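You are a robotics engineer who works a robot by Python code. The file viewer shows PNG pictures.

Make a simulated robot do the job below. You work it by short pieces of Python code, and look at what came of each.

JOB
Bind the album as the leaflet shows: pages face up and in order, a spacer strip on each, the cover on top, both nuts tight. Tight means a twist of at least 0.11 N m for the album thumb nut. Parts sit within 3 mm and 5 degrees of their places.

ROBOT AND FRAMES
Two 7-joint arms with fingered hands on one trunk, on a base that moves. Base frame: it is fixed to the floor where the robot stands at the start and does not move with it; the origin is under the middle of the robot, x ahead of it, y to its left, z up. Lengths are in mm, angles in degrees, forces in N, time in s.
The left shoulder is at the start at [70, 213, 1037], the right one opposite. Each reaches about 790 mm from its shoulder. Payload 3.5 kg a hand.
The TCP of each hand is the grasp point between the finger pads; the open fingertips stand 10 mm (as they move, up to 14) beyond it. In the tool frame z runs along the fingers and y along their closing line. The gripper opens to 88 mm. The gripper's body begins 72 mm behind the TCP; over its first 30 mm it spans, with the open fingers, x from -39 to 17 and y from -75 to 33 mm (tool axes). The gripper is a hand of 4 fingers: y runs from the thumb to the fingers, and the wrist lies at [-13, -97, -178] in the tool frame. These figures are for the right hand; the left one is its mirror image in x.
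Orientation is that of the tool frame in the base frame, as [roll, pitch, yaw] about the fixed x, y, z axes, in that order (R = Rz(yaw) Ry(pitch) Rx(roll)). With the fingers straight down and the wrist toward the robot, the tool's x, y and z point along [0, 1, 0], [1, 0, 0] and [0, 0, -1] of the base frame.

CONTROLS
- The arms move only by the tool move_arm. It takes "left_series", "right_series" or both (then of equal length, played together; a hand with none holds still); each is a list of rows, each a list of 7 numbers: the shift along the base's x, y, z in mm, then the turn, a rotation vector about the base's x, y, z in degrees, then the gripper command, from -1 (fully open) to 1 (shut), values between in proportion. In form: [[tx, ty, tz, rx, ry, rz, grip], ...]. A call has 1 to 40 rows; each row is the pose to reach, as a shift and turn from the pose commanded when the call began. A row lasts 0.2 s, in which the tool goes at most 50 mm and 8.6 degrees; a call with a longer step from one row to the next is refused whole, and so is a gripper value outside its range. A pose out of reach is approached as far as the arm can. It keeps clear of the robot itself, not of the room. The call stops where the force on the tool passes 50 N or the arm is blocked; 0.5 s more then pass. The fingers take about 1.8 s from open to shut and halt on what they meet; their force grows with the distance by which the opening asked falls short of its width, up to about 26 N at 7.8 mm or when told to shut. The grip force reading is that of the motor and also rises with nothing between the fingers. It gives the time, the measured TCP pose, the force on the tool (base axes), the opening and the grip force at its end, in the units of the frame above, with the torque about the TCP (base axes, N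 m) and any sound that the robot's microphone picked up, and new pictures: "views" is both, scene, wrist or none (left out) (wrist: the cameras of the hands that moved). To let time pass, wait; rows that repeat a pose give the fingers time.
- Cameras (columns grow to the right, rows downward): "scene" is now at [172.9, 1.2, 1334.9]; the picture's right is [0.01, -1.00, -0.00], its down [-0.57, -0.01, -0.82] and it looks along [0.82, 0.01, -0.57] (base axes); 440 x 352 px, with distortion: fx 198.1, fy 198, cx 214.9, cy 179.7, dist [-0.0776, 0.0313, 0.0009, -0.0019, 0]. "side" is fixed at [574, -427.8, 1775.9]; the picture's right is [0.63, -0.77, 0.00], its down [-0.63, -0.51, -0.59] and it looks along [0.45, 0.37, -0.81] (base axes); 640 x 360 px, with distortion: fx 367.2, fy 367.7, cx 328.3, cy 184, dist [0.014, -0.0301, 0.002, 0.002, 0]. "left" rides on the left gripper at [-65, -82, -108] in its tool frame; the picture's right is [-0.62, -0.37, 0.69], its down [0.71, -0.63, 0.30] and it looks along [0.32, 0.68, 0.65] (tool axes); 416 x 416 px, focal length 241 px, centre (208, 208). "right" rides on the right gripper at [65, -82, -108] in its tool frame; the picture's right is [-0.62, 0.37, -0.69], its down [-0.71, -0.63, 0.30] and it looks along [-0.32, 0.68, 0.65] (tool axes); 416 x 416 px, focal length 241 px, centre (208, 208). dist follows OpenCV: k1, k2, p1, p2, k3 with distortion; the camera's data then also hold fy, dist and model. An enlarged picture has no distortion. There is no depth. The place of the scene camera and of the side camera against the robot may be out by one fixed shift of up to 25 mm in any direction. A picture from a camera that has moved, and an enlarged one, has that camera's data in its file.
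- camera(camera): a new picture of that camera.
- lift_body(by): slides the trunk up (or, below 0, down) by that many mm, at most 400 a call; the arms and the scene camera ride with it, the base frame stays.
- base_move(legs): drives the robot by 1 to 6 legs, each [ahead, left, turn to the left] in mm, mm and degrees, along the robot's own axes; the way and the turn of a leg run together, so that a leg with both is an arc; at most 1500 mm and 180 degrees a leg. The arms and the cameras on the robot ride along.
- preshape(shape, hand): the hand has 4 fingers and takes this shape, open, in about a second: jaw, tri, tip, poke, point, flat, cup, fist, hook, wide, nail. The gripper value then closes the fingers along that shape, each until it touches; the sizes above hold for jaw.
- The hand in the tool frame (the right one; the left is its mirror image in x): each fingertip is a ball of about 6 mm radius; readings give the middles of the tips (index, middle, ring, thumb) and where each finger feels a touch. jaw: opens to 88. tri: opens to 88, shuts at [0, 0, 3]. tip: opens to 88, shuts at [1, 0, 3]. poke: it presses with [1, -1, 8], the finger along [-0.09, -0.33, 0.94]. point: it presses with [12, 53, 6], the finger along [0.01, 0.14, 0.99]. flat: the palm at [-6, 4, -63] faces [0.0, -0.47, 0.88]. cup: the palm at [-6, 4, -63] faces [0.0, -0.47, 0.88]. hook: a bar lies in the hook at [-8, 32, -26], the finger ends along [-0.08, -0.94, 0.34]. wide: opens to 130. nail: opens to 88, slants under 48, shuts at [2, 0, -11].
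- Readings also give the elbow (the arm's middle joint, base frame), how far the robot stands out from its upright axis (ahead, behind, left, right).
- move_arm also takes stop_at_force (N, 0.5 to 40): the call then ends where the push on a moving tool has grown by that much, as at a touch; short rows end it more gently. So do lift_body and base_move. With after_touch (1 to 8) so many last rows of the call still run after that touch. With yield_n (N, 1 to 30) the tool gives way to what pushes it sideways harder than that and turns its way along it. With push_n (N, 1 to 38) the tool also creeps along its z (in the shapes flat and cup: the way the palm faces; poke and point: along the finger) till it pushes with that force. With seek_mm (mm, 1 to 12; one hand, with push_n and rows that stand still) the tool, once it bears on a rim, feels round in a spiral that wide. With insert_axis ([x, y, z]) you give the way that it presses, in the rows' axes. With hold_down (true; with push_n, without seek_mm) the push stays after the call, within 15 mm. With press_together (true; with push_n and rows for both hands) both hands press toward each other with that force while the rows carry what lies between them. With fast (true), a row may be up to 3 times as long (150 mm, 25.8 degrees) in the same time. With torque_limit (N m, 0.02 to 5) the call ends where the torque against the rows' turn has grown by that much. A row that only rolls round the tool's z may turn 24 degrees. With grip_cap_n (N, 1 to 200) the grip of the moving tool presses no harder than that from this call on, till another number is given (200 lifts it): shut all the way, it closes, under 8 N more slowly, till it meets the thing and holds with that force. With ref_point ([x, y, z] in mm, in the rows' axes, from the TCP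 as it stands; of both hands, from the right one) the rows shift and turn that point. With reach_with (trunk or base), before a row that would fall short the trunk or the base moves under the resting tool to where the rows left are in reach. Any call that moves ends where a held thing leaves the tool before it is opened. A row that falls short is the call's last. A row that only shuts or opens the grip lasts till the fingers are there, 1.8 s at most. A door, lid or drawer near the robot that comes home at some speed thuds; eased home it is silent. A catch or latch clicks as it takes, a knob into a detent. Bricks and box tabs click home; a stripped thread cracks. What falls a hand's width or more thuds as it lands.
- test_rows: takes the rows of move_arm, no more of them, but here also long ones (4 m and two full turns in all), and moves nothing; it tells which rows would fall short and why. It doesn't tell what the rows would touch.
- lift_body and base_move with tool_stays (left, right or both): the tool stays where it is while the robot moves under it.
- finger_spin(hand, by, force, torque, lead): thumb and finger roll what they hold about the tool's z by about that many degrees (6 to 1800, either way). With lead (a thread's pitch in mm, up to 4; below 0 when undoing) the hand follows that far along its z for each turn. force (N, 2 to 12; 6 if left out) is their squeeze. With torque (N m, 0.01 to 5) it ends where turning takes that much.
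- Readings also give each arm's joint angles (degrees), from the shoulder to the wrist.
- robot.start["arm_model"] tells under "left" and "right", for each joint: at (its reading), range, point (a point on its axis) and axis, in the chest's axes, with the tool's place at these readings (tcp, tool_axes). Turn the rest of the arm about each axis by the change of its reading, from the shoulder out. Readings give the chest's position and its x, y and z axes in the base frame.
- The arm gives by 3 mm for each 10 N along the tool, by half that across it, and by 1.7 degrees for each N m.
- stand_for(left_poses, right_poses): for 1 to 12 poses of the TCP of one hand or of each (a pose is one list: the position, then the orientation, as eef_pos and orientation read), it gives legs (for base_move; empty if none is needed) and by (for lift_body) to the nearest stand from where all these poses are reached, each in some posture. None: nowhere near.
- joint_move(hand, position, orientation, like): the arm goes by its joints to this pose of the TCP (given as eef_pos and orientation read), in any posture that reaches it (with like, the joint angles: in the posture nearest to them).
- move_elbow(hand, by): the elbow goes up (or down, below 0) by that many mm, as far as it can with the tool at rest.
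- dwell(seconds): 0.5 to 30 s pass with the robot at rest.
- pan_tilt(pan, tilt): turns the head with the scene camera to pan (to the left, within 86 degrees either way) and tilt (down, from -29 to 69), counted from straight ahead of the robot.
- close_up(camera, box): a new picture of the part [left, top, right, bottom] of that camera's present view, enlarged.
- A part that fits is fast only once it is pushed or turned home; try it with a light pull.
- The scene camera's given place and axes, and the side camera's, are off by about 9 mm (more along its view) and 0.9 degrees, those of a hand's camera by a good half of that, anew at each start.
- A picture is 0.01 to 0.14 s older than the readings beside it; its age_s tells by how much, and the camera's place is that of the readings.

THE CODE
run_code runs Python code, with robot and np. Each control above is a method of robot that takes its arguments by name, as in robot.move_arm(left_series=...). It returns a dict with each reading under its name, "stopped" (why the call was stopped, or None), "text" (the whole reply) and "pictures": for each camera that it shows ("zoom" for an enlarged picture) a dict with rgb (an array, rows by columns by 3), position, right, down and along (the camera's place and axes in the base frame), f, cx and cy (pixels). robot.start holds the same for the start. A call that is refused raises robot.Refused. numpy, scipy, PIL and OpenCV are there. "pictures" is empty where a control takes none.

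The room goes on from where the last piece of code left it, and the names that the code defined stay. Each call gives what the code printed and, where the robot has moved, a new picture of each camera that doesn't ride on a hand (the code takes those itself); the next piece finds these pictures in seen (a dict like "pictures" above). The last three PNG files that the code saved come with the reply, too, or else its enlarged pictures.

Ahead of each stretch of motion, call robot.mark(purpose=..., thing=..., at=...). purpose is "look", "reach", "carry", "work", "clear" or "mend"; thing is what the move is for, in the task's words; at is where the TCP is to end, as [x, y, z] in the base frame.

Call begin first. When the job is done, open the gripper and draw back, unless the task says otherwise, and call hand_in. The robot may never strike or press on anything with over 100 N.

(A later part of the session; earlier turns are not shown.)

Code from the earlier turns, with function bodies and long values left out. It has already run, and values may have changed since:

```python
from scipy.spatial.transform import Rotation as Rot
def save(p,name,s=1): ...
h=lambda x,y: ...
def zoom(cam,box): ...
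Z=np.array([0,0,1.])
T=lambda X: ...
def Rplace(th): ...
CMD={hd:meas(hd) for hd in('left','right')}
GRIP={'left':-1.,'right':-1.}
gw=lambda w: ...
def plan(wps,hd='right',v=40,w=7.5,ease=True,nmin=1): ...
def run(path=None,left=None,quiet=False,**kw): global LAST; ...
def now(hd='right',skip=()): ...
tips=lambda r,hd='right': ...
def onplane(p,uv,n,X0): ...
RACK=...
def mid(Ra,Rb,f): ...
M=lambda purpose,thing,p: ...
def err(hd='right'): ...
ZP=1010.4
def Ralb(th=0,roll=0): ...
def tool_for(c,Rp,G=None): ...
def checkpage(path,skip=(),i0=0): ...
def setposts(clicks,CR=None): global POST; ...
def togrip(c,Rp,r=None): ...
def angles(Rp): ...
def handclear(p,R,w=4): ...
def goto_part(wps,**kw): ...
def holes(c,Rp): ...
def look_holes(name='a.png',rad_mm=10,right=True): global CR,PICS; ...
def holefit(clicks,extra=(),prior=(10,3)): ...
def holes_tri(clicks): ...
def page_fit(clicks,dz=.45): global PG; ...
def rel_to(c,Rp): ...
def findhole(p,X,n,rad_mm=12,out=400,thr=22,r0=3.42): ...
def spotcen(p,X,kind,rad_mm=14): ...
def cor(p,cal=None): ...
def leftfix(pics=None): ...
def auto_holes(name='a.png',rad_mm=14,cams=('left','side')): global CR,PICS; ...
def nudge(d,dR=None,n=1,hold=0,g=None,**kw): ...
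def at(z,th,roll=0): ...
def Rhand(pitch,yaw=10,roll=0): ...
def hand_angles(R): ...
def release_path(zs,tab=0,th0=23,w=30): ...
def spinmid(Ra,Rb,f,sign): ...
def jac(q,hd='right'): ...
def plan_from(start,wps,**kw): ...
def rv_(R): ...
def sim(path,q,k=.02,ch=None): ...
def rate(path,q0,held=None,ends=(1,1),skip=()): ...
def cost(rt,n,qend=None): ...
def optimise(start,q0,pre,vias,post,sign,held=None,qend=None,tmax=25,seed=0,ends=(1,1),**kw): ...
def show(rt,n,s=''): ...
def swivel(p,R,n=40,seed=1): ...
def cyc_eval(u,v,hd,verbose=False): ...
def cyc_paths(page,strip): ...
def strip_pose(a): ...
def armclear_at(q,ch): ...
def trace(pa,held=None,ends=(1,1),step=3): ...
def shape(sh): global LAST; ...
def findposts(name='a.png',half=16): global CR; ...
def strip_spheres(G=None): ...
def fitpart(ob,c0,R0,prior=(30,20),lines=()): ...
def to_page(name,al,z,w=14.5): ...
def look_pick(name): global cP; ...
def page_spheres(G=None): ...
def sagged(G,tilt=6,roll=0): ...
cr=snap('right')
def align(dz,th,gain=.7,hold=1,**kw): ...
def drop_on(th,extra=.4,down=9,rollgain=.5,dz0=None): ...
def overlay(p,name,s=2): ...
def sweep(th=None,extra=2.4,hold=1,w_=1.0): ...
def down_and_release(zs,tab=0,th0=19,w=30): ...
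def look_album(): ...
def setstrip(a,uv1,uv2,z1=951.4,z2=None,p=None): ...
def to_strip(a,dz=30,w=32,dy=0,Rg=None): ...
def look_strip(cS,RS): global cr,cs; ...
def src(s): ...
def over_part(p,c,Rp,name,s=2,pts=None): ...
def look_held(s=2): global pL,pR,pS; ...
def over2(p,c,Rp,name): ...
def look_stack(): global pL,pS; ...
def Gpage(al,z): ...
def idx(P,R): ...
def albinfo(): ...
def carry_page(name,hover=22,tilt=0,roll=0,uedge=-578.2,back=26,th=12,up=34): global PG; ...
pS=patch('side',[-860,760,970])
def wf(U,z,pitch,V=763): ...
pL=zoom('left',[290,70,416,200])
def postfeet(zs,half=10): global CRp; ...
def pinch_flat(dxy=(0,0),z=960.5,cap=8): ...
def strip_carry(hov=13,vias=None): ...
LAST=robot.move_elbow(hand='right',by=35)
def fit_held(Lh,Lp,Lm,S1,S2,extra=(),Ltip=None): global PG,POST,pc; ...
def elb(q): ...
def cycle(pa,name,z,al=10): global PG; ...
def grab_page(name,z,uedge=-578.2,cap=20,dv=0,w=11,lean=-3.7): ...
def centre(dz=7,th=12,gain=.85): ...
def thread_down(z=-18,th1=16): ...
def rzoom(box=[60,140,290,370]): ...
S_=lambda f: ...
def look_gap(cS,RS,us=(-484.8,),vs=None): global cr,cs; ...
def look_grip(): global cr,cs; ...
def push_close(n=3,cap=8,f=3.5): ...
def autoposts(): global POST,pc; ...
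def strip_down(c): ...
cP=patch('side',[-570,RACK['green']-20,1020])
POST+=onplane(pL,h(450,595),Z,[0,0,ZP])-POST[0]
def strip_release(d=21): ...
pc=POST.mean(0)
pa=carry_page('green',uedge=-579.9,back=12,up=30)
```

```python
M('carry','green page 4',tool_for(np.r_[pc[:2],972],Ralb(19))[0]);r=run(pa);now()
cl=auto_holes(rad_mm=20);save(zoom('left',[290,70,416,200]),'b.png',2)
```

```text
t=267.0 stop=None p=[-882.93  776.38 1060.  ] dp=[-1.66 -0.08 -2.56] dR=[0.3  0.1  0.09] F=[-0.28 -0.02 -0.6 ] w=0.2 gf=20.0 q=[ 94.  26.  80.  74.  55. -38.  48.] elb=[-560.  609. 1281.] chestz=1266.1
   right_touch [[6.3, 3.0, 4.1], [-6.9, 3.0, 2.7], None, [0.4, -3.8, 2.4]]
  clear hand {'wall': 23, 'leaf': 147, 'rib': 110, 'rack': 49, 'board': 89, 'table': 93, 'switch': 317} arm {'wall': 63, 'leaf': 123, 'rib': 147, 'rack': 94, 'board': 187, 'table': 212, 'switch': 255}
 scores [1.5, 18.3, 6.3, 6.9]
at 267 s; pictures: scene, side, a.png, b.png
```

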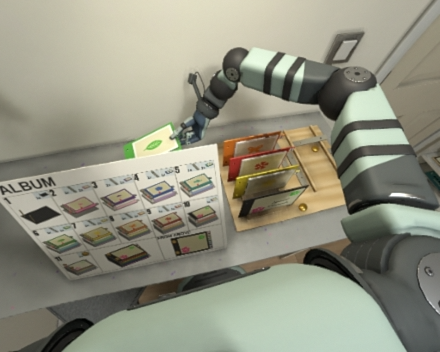

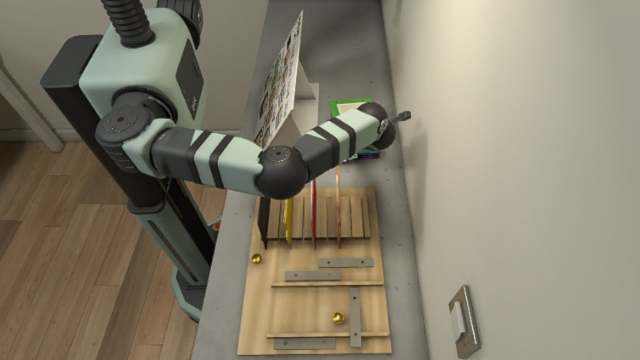

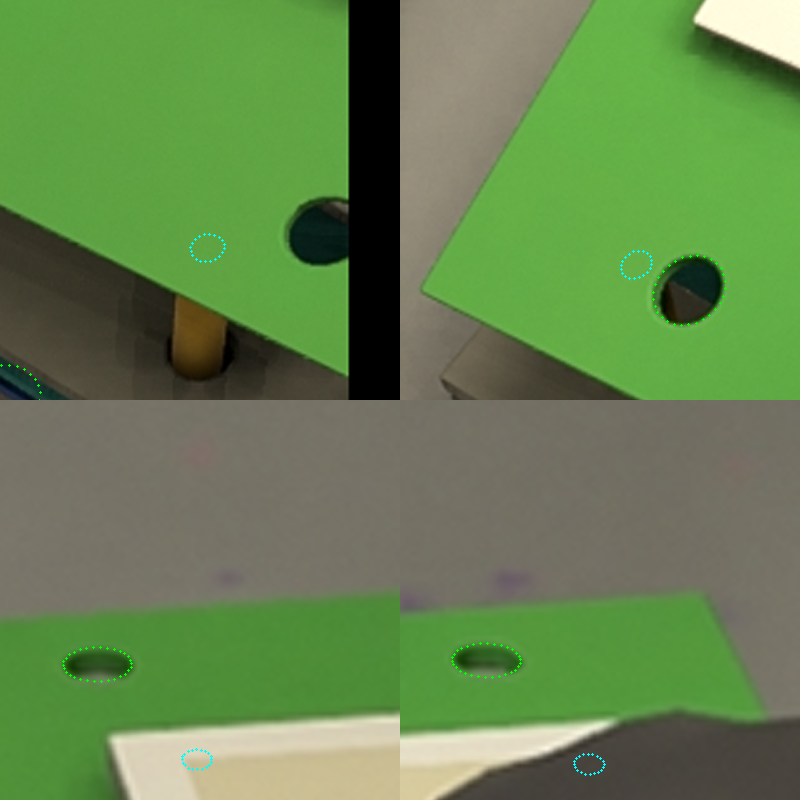

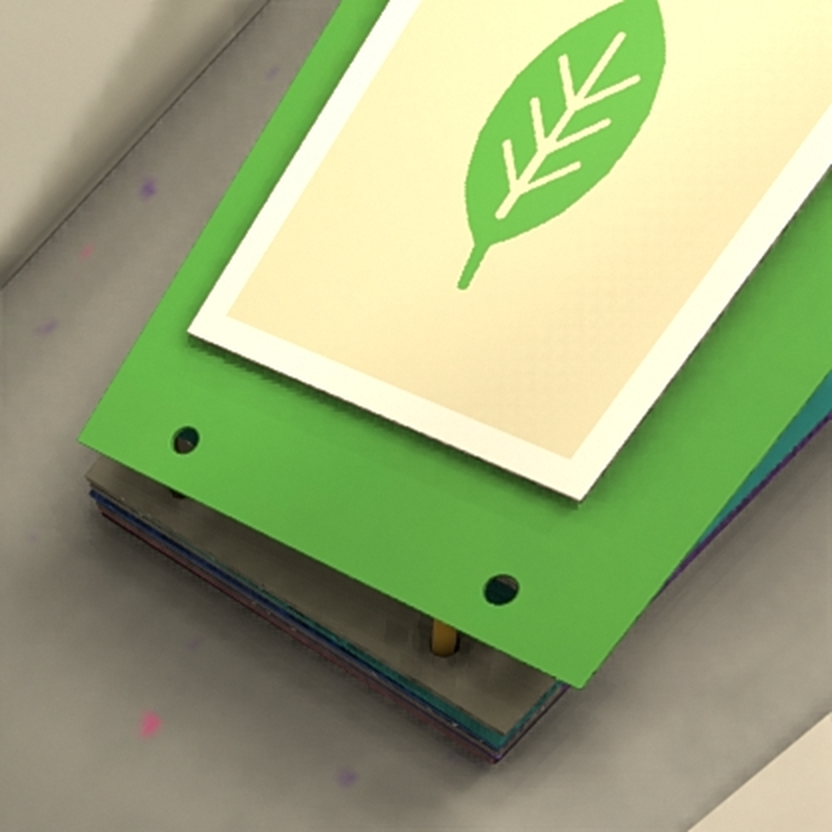

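```python
cl[0]=(324,231);c,Rp=page_fit(cl)
r=centre(8,12);cl=auto_holes(rad_mm=14);c,Rp=page_fit(cl)
```

```text
d=80.0 roll -2.7 tilt 13.8 yaw 4.5 holes-posts [[3.5, -9.8, 15.4], [-1.9, -10.6, 11.7]] moved in grip [  2.5 -10.   -6.1] tcp in page [148.   -5.3   0.5]
 shift [  0.78   0.67 -10.32] turn [ 1.99  2.05 -3.35] rack 43.0
t=268.0 stop=None p=[-880.68  776.57 1049.7 ] dp=[-0.18 -0.56 -2.53] dR=[0.13 0.07 0.02] F=[ 0.14  0.01 -0.3 ] w=0.2 gf=19.8 q=[ 91.  30.  83.  80.  51. -32.  51.] elb=[-537.  603. 1264.] chestz=1266.1
   right_touch [[7.0, 3.3, 4.1], [-8.6, 2.3, 2.9], None, [-0.2, -4.1, 3.0]]
 scores [22.0, 14.8, 5.7, 6.6]
 d=80.6 roll 1.7 tilt 11.9 yaw -0.8 holes-posts [[1.3, 2.7, 7.3], [1.9, 3.0, 9.7]] moved in grip [0.4 3.2 0.5] tcp in page [147.4  -4.9   0.5]
at 268 s; pictures: scene, side, a.png
```

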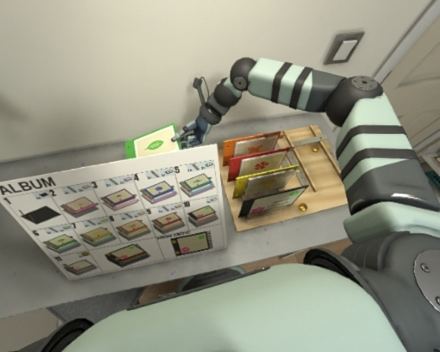

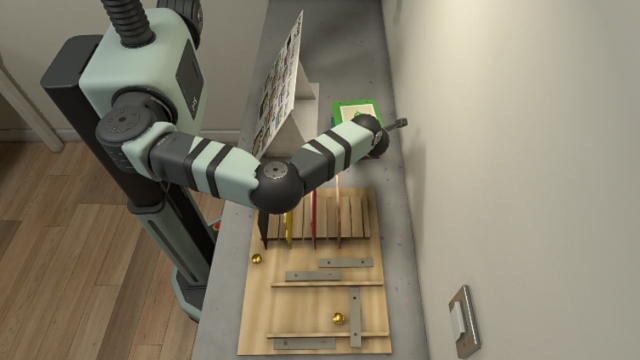

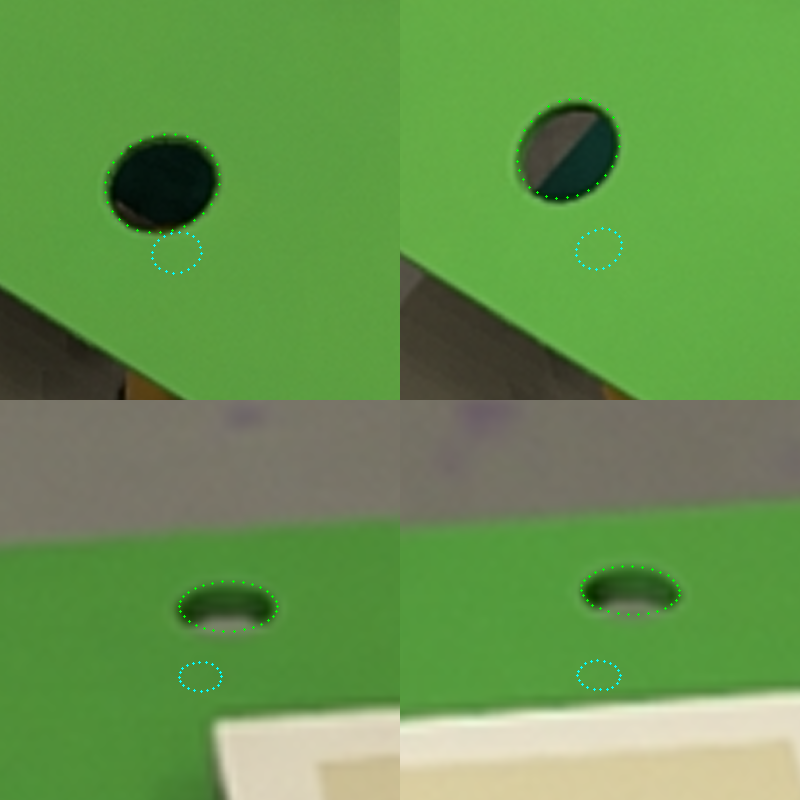

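```python
r=centre(5,12,gain=.8);cl=auto_holes(rad_mm=14);c,Rp=page_fit(cl)
```

```text
shift [-2.02 -1.29 -3.21] turn [-1.34 -0.15  0.32] rack 43.0
t=268.6 stop=None p=[-882.28  776.22 1047.5 ] dp=[ 0.24  0.38 -1.52] dR=[ 0.2  -0.12  0.1 ] F=[ 0.17 -1.19 -0.2 ] w=0.2 gf=19.3 q=[ 91.  29.  82.  78.  52. -33.  50.] elb=[-544.  604. 1265.] chestz=1266.1
   right_touch [[8.5, 0.2, 2.9], [-9.1, 4.0, 3.0], None, [-1.1, -4.9, 2.7]]
 scores [20.2, 5.8, 3.0, 3.2]
 d=80.6 roll 11.5 tilt 10.0 yaw -1.5 holes-posts [[-0.1, 4.6, 4.3], [-0.7, 3.3, 20.1]] moved in grip [-0.6  3.1  6.7] tcp in page [146.6  -4.6   0.5]
at 269 s; pictures: scene, side, a.png
```

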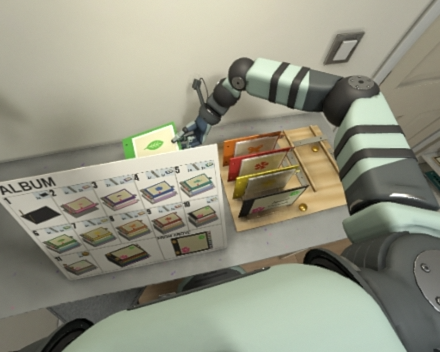

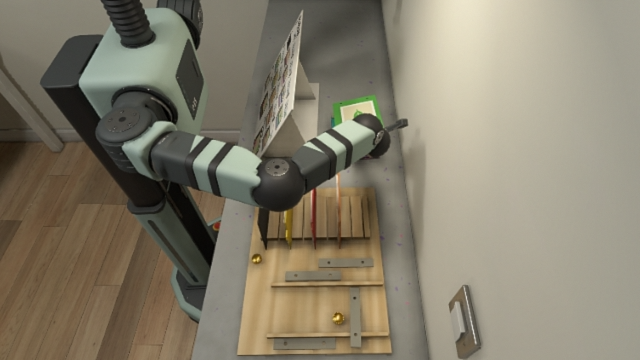

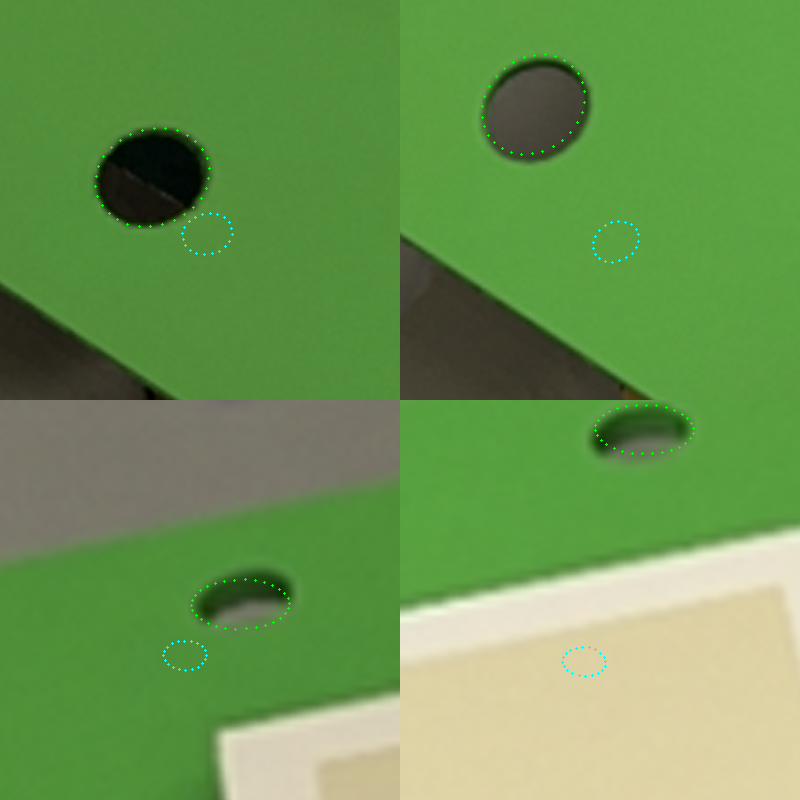

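```python
r=drop_on(10.5,extra=0,down=12,rollgain=.3,dz0=10);print(r['right_fingertips'])
cl=auto_holes(rad_mm=14)
```

```text
shift [-0.31 -0.17 -0.54] turn [-3.37 -0.73  0.89]
t=270.0 stop=None p=[-881.71  775.35 1034.1 ] dp=[ 1.12 -0.32 -2.38] dR=[0.12 0.02 0.51] F=[-0.27 -0.16  0.2 ] w=0.2 gf=19.9 q=[ 90.  26.  80.  73.  53. -38.  49.] elb=[-560.  613. 1260.] chestz=1266.1
   right_touch [[5.7, 3.2, 3.7], [-8.3, 3.6, 3.1], None, [-0.3, -4.0, 3.2]]
[[6.4, 6.1, 3.1], [-8.0, 6.7, 3.4], [-20.9, -3.2, -55.7], [0.4, -7.2, 3.8]]
 scores [18.0, 18.3, 3.8, 4.1]
at 270 s; pictures: scene, side, a.png
```

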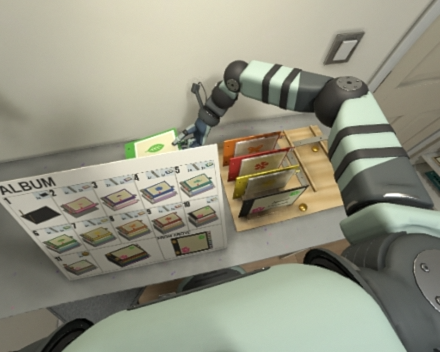

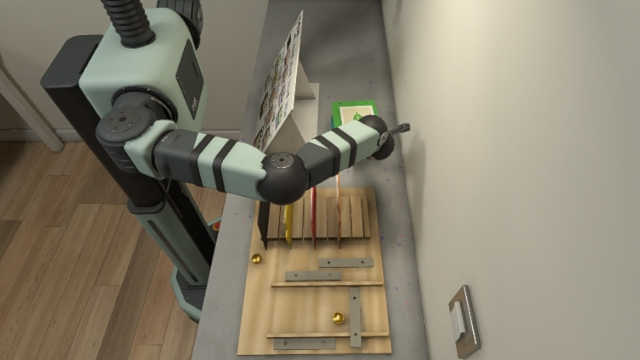

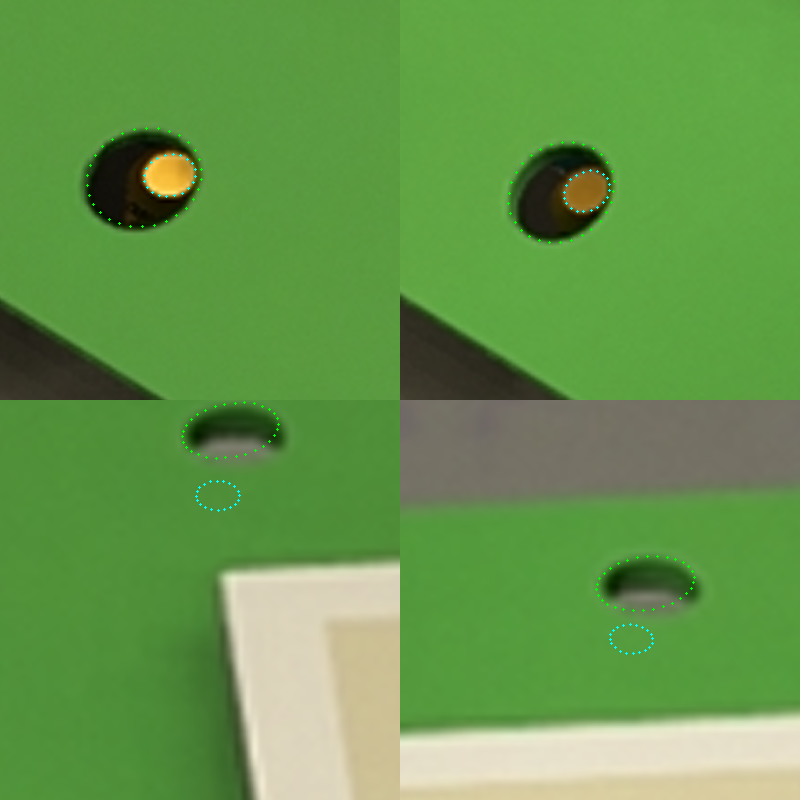

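```python
c,Rp=page_fit([(142,180),(161,192),(234,35),(249,186)])
e=Rot.from_matrix(Ralb().T@Rp).as_euler('xyz',degrees=True)
w=rel_to(pc+[0,-.5,c[2]-ZP-1],Ralb(-e[1],e[0]));print(w[0]-CMD['right'][0],np.degrees(rv_(w[1]@CMD['right'][1].T)))
pa=plan([w],v=1.3,w=1.,ease=False);r=run(pa+[pa[-1]]);cl=auto_holes(rad_mm=14)
```

```text
d=80.2 roll -0.4 tilt 8.0 yaw -0.2 holes-posts [[-2.0, 0.5, 3.0], [-1.6, 0.4, 2.4]] moved in grip [-2.3  2.2  5.2] tcp in page [148.   -5.3   0.5]
[ 1.76 -0.36 -1.  ] [-0.    0.    0.22]
t=270.7 stop=None p=[-882.18  774.95 1032.9 ] dp=[-1.11 -0.35 -2.58] dR=[0.12 0.02 0.29] F=[-0.37  0.18  0.1 ] w=0.2 gf=20.0 q=[ 90.  26.  80.  73.  53. -38.  49.] elb=[-555.  611. 1262.] chestz=1266.1
   right_touch [[6.4, 1.9, 4.6], [-7.5, 3.5, 2.7], None, [1.6, -3.6, 2.7]]
 scores [7.4, 9.5, 2.6, 2.8]
at 271 s; pictures: scene, side, a.png
```

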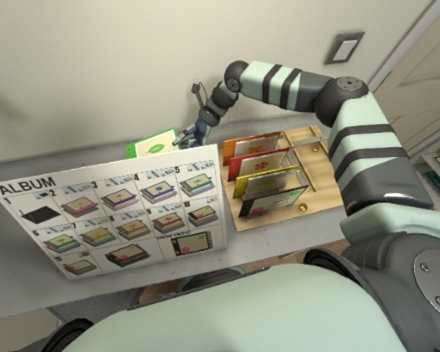

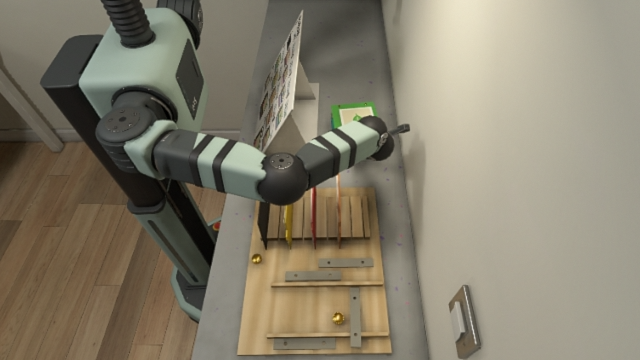

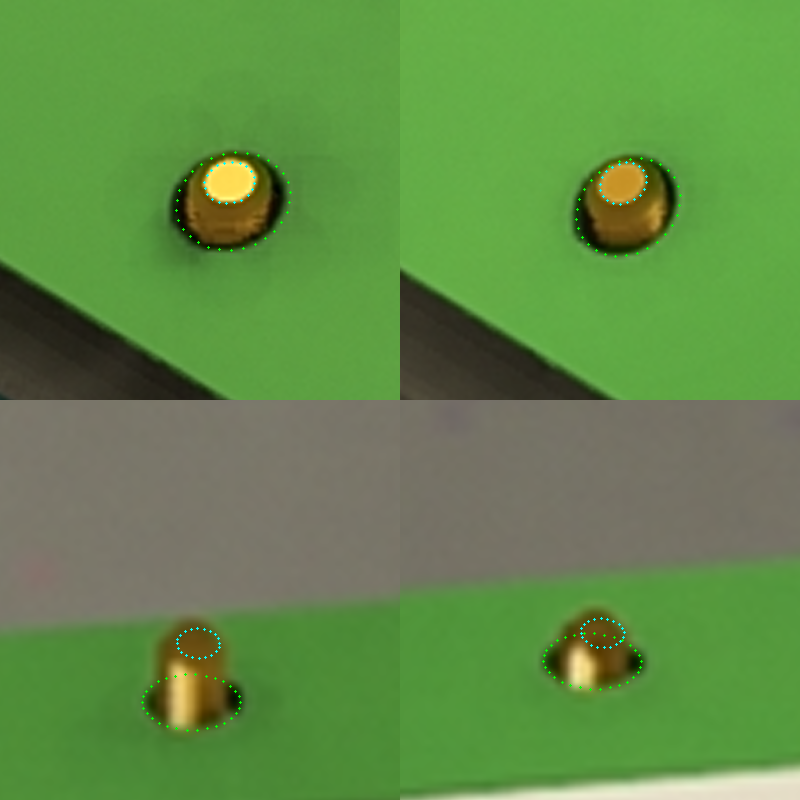

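```python
c,Rp=page_fit([(229,201),(226,206),(192,302),(194,261)])
pa=plan([at(ZP-20,12.5)],v=6,w=2.2,ease=False);r=run(pa);now();look_stack()
p1,p2=down_and_release(966.3,tab=14,th0=15)
```

```text
d=80.2 roll 1.6 tilt 10.5 yaw 0.2 holes-posts [[0.4, 0.2, -5.5], [-0.3, -0.0, -3.4]] moved in grip [ 2.3  0.  -5.9] tcp in page [146.7  -6.3   0.5]
t=271.5 stop=None p=[-882.52  774.85 1022.6 ] dp=[-0.05  0.21 -2.61] dR=[ 0.06 -0.17  0.21] F=[0.02 0.64 0.3 ] w=0.2 gf=20.5 q=[ 90.  24.  78.  71.  54. -38.  50.] elb=[-566.  611. 1262.] chestz=1266.1
   right_touch [[6.8, 1.8, 4.7], [-6.9, 2.8, 3.1], None, [1.2, -4.5, 3.0]]
  clear hand {'wall': 20, 'leaf': 161, 'rib': 98, 'rack': 40, 'board': 60, 'table': 55, 'switch': 318} arm {'wall': 62, 'leaf': 119, 'rib': 135, 'rack': 65, 'board': 151, 'table': 176, 'switch': 258}
hand 14.229963988281948 8.873555723849899 -6.563815563736717
F0 [143.82  -8.24 990.12]
 14 rows; margin 18.0 err 0 step 3 {'wall': 19, 'leaf': 76, 'rib': 90, 'rack': 34, 'board': 45, 'table': 36, 'switch': 262} end q [107.  14.  67.  79.  66. -25.  56.]
  test: every row is in reach
[41, 41, 42, 46, 50, 53, 56, 48, 40, 34, 34, 35, 35, 36]
at 272 s; pictures: scene, side, a.png, b.png
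```

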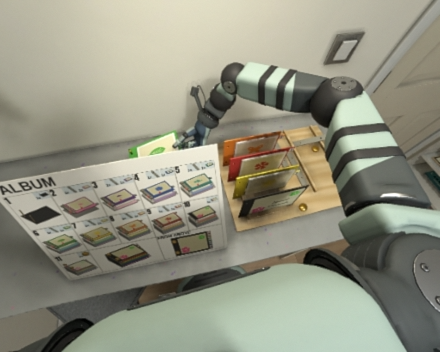

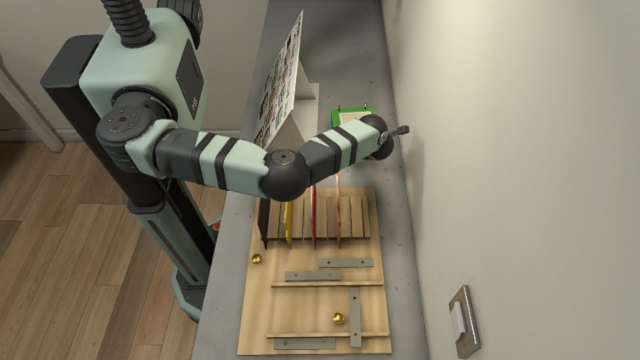

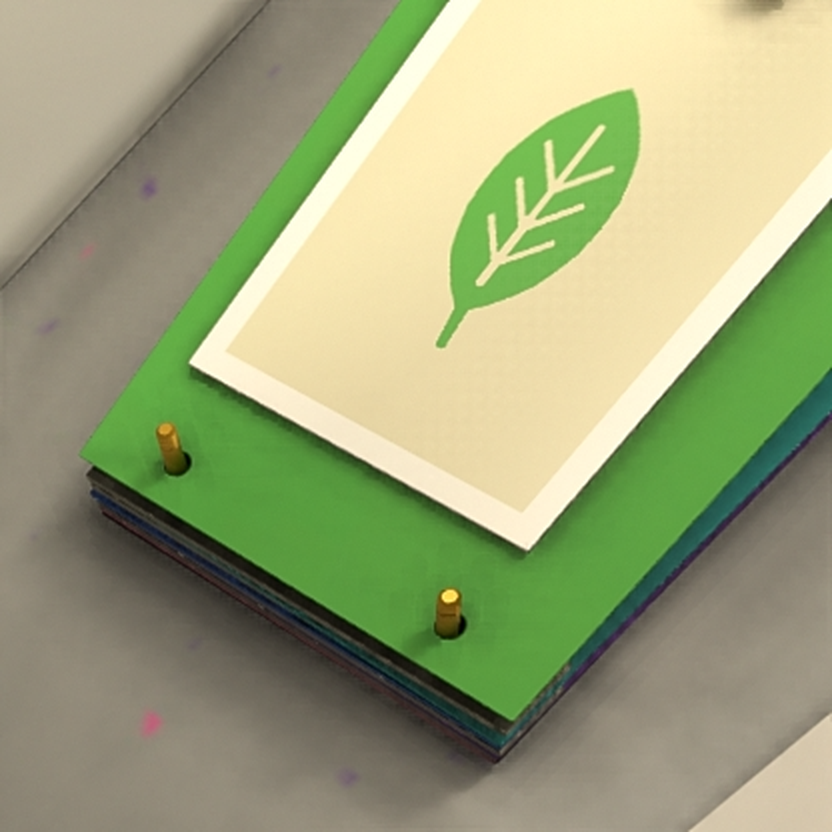

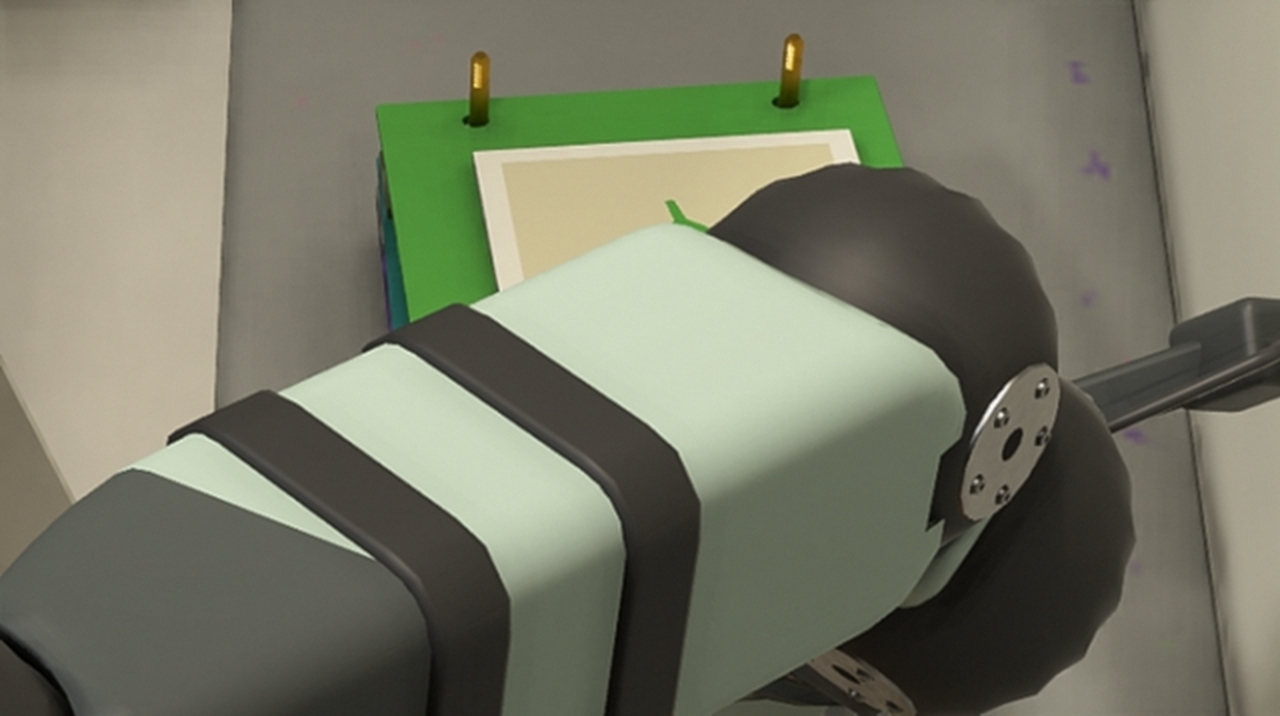

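```python
r=run(p1);M('clear','green page 4',p2[-1][0]);r=run(p2);look_stack()
cB=zoom('side',[225,250,405,358]);save(cB,'c.png',2)
```

```text
t=273.3 stop=None p=[-883.31  773.3  1012.4 ] dp=[ 1.75 -0.68 -1.29] dR=[ 0.08 -0.07  0.17] F=[ 0.12 -0.63 -0.7 ] w=30.1 gf=0.1 q=[ 90.  23.  77.  71.  54. -37.  50.] elb=[-573.  615. 1260.] chestz=1266.1
t=276.1 stop=None p=[-852.18  772.65 1029.1 ] dp=[-1.77  0.27 -2.  ] dR=[ 0.22 -0.05  0.04] F=[-0.45 -0.53 -0.5 ] w=30.5 gf=0.1 q=[104.  15.  71.  78.  70. -22.  54.] elb=[-612.  615. 1331.] chestz=1266.3
at 276 s; pictures: scene, side, a.png, b.png, c.png
```

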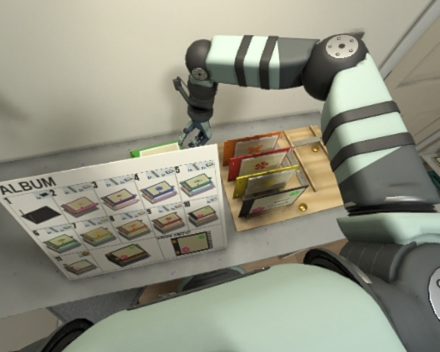

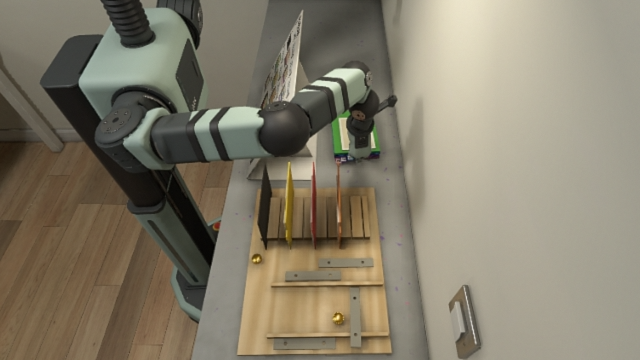

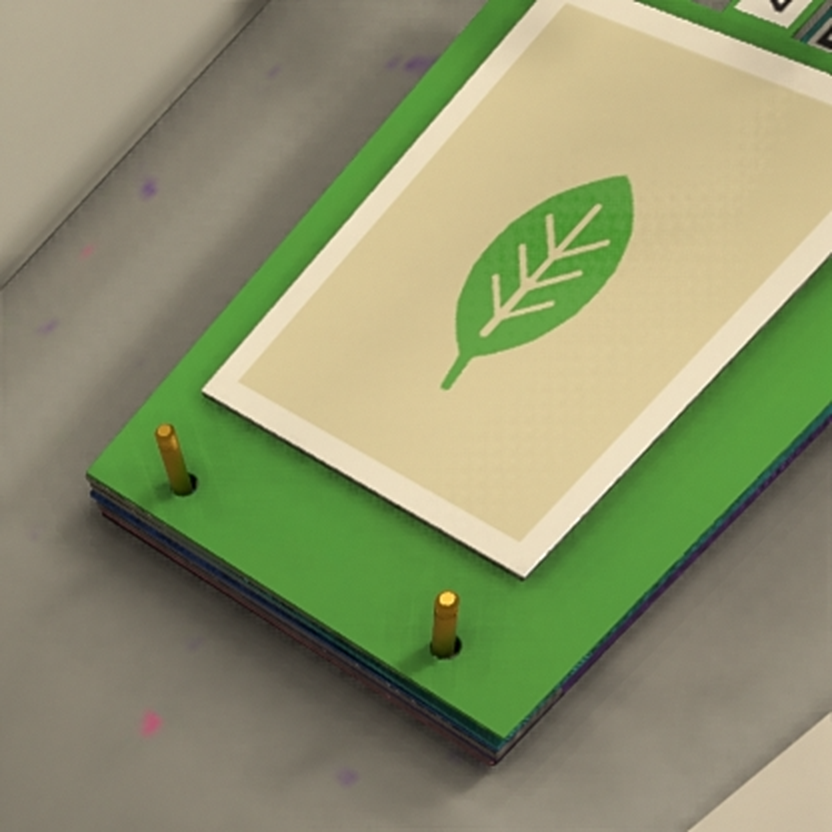

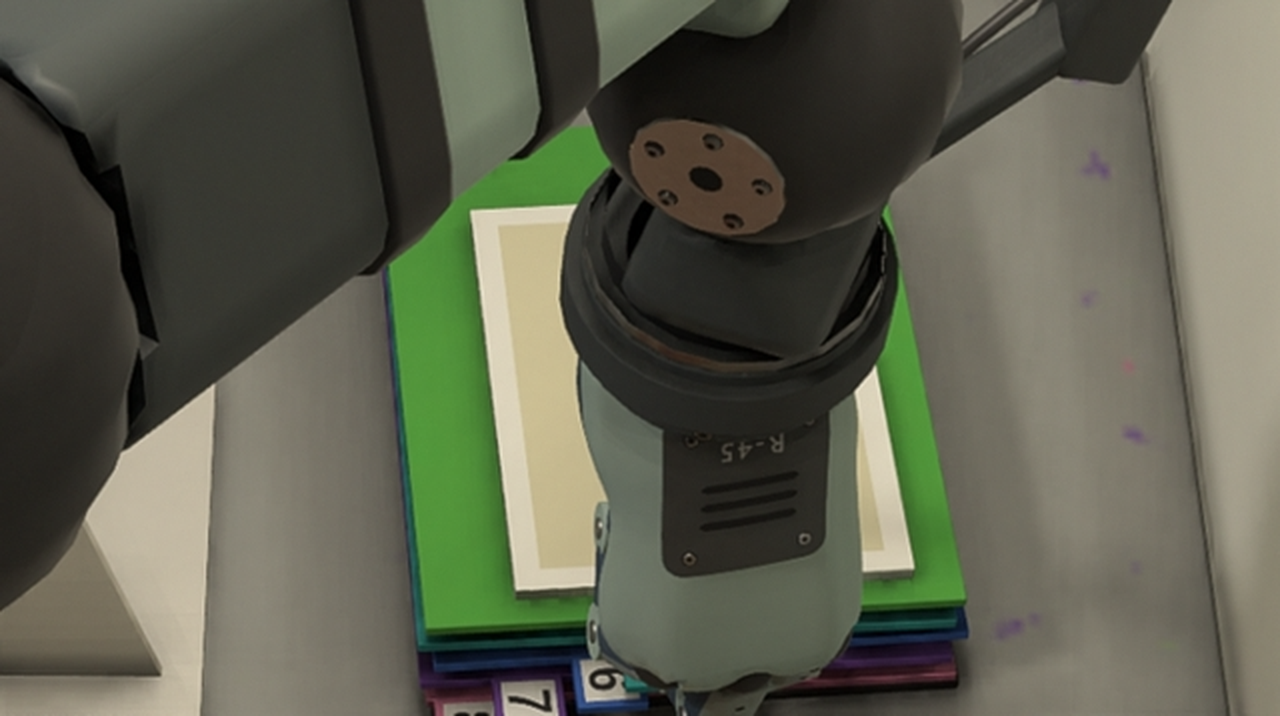

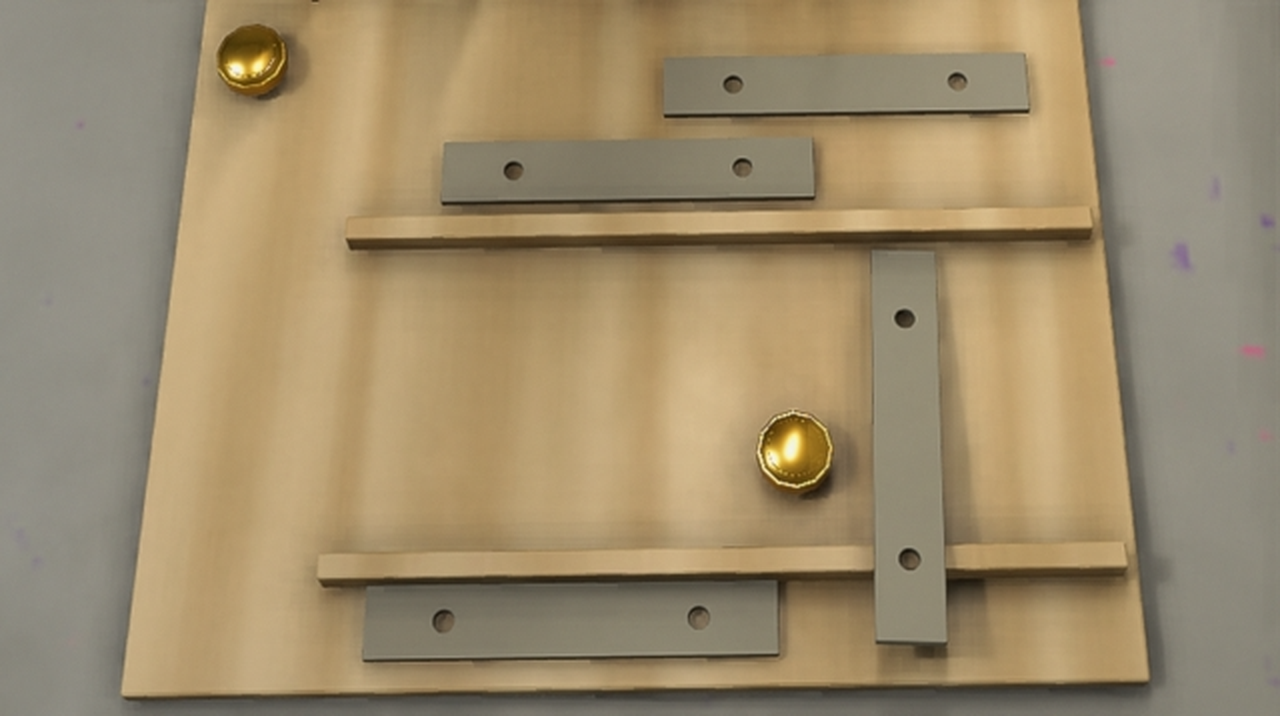

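```python
POST=np.array([onplane(pL,h(448,599),Z,[0,0,ZP]),onplane(pL,h(165,431),Z,[0,0,ZP])]);pc=POST.mean(0);albinfo()
for uv in((200,697),(600,690),(1100,682)): print('board edge',onplane(cB,h(*uv),Z,[0,0,948.4]))
cs=zoom('scene',[250,100,400,240]);save(cs,'a.png',2)
print(onplane(cB,h(560,657),Z,[0,0,951.4]))
```

```text
yaw 3.8 shift [-36.96   0.56] 37.0 [[-1024.28   730.54  1010.4 ]
 [-1029.54   810.57  1010.4 ]]
board edge [-341.6   525.08  948.4 ]
board edge [-342.16  649.25  948.4 ]
board edge [-342.65  804.74  948.4 ]
[-351.25  636.73  951.4 ]
at 276 s; pictures: a.png
```

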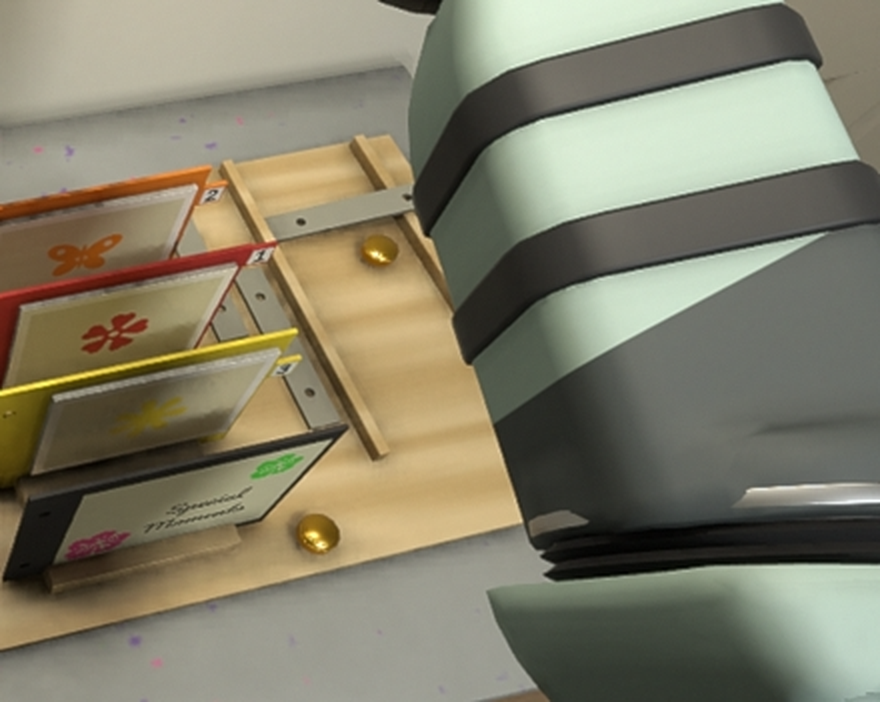

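```python
print(onplane(cs,h(405,66),Z,[0,0,939]))
cS,RS=strip_pose('F');print(cS,RS[:,1])
p0,R0=CMD['right'];g0=GRIP['right']
TH=lambda w:np.array([0,-(w/2+6),3.])
def wt(P,pitch,w): R=Rplace(pitch);return (np.array(P,float)-R@TH(w),R,gw(w))
end=wt([-364,cS[1],975],80,88)
pa=plan([(p0+[-2,0,70],R0,g0),([-790,765,1135],mid(R0,end[1],.15),g0),([-600,715,1135],mid(R0,end[1],.55),gw(50)),([-400,660,1085],mid(R0,end[1],.9),gw(88)),(end[0]+[-6,2,35],end[1],-1.),end],v=44,w=8);trace(pa)
```

```text
[-286.87  894.82  939.  ]
[-362.51  639.86  951.4 ] [0. 1. 0.]
 18 rows; margin 1.0 err 0 step 6 {'wall': 50, 'leaf': 115, 'rib': 116, 'rack': 36, 'board': 20, 'table': 28, 'switch': 151} end q [140.  67.  10.  95.  66.  11.  21.]
    [-852.  772. 1057.] [107.  15.  71.  77.  72. -25.  54.]
    [-784.  764. 1135.] [120.  20.  69.  81.  83. -31.  50.]
    [-661.  732. 1135.] [131.  33.  56.  97.  83. -29.  49.]
    [-537.  697. 1129.] [144.  44.  37. 106.  83. -22.  42.]
    [-417.  664. 1093.] [152.  55.  21. 106.  83.  -7.  32.]
    [-323.  643. 1012.] [148.  66.  10.  97.  74.   8.  21.]
  test: every row is in reach
at 276 s; pictures: scene, side
```

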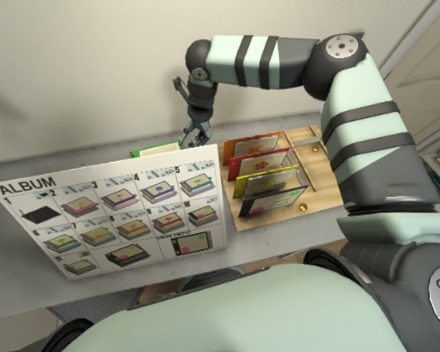

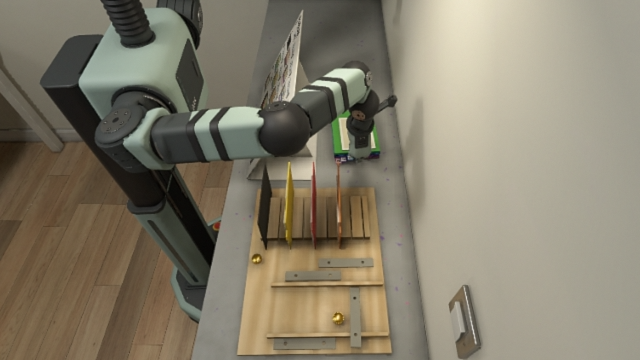

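```python
M('reach','spacer strip',wt([-364,cS[1],958],80,88)[0]);r=run(pa,grip_cap_n=20);now();look_gap(cS,RS,us=(-373.5,))
```

```text
t=280.7 stop=None p=[-313.02  640.07  967.1 ] dp=[ 1.22  0.21 -2.17] dR=[-0.2  0.3  0.3] F=[ 0.64 -0.02 -0.1 ] w=82.9 gf=0.0 q=[141.  58.  -2.  97.  56.   5.  26.] elb=[-407.  456. 1369.] chestz=1268.7
  clear hand {'wall': 174, 'leaf': 378, 'rib': 380, 'rack': 161, 'board': 5, 'table': 14, 'switch': 159} arm {'wall': 230, 'leaf': 247, 'rib': 242, 'rack': 162, 'board': 156, 'table': 181, 'switch': 211}
[array([-265.45,  648.79,  956.18]), array([-264.25,  633.79,  955.11]), array([-310.44,  619.35, 1014.9 ]), array([-363.04,  640.23,  974.87])]
at 281 s; pictures: scene, side, a.png, b.png
```

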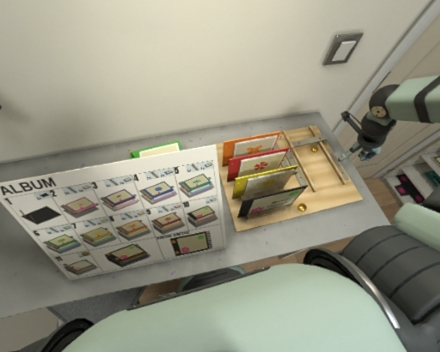

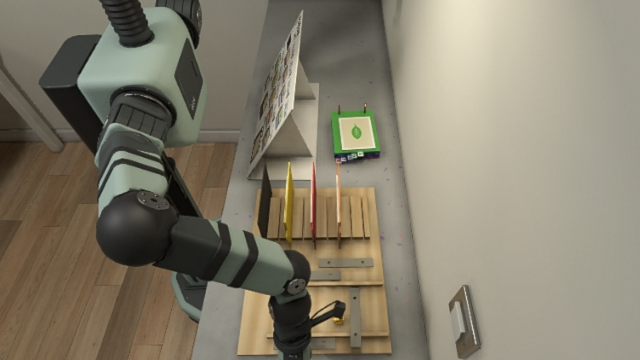

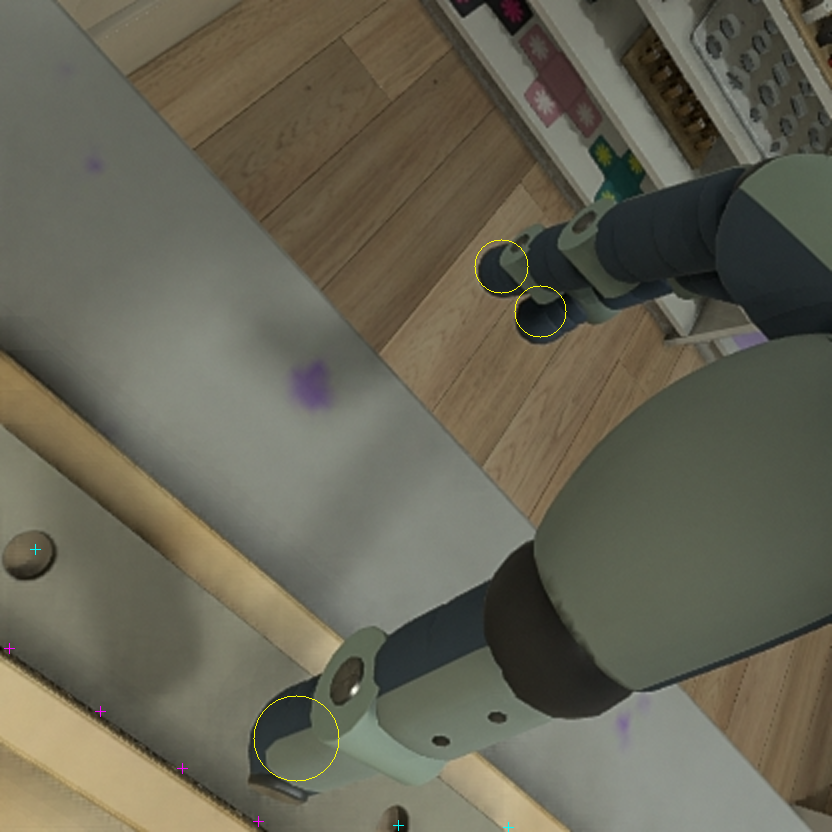

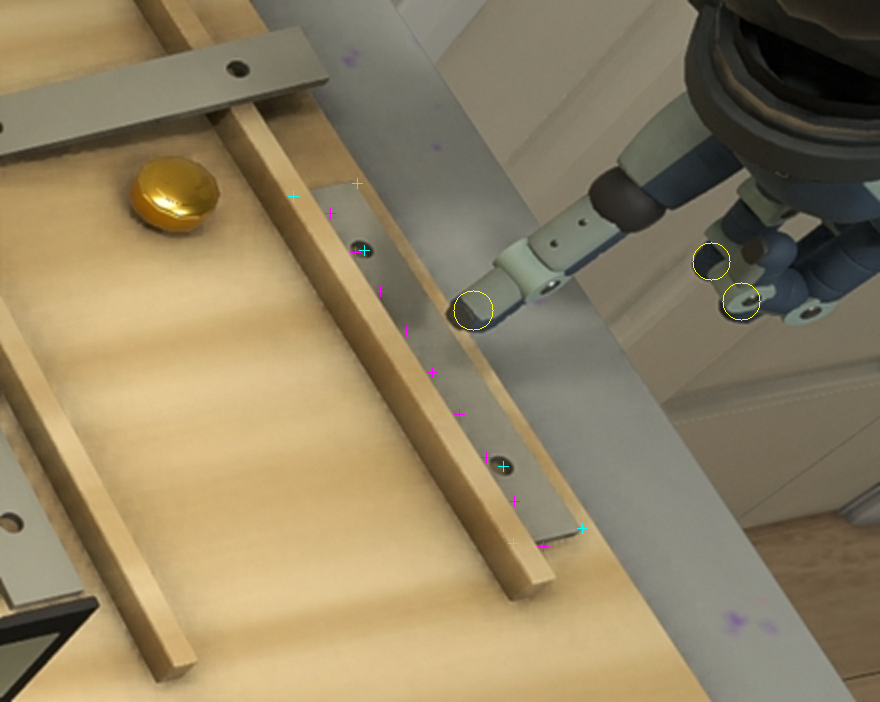

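```python
print('table edge',onplane(cr,h(380,352),Z,[0,0,939]),onplane(cr,h(483,468),Z,[0,0,939]),'rail',onplane(cr,h(100,722),Z,[0,0,959]),onplane(cs,h(420,375),Z,[0,0,959]))
assert onplane(cr,h(380,352),Z,[0,0,939])[0]<-276
M('work','spacer strip',CMD['right'][0]+[15,0,-17])
p0,R0=CMD['right'];r=run(plan([(p0+[-.5,0,-15],R0)],v=8,ease=False))
for i in range(3):
    r=run([CMD['right']+(-1.,)]*2,push_n=3);
    if T(r['right_wrist_force'])[2]>1.5: break
p0,R0=CMD['right'];r=run([(p0+[d,0,0],R0,-1.) for d in(3,7,11,14.5)],push_n=3);look_gap(cS,RS,us=())
```

```text
table edge [-293.02  653.03  939.  ] [-294.35  615.71  939.  ] rail [-374.54  658.63  959.  ] [-376.29  630.79  959.  ]
t=281.6 stop=None p=[-314.12  640.48  952.4 ] dp=[ 0.62  0.62 -1.87] dR=[-0.2  0.3  0.3] F=[-0.16  0.27  0.5 ] w=82.9 gf=0.1 q=[138.  58.  -0.  96.  54.   6.  27.] elb=[-404.  464. 1364.] chestz=1268.7
t=282.4 stop=None p=[-314.31  640.25  950.3 ] dp=[0. 0. 0.] dR=[0. 0. 0.] F=[ 0.43 -0.11  0.6 ] w=82.9 gf=0.1 q=[137.  58.   0.  96.  54.   6.  27.] elb=[-406.  466. 1361.] chestz=1268.7
   left_mean force [-0.52, -0.33, 0.01]
   right_mean force [0.02, 0.16, 0.1]
   right_touch [None, None, None, [0.5, -49.2, 6.5]]
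t=283.3 stop=None p=[-316.19  641.44  949.2 ] dp=[0. 0. 0.] dR=[0. 0. 0.] F=[1.23 0.53 1.6 ] w=82.9 gf=0.0 q=[136.  58.   0.  96.  53.   6.  27.] elb=[-406.  466. 1361.] chestz=1268.8
   left_mean force [-0.27, 0.09, -0.32]
   right_mean force [-0.33, -0.44, 1.15]
   right_touch [None, None, None, [0.7, -49.2, 6.2]]
t=284.6 stop=None p=[-302.22  639.85  947.4 ] dp=[0. 0. 0.] dR=[0. 0. 0.] F=[-0.31 -0.52  3.4 ] w=79.9 gf=0.1 q=[136.  59.  -1.  93.  52.   4.  24.] elb=[-402.  464. 1358.] chestz=1268.2
   right_touch [None, None, None, [0.8, -50.6, 4.9]]
[array([-254.66,  648.54,  936.38]), array([-253.46,  633.54,  935.34]), array([-299.55,  619.21,  995.23]), array([-351.18,  640.13,  955.37])]
at 285 s; pictures: scene, side, a.png, b.png
```

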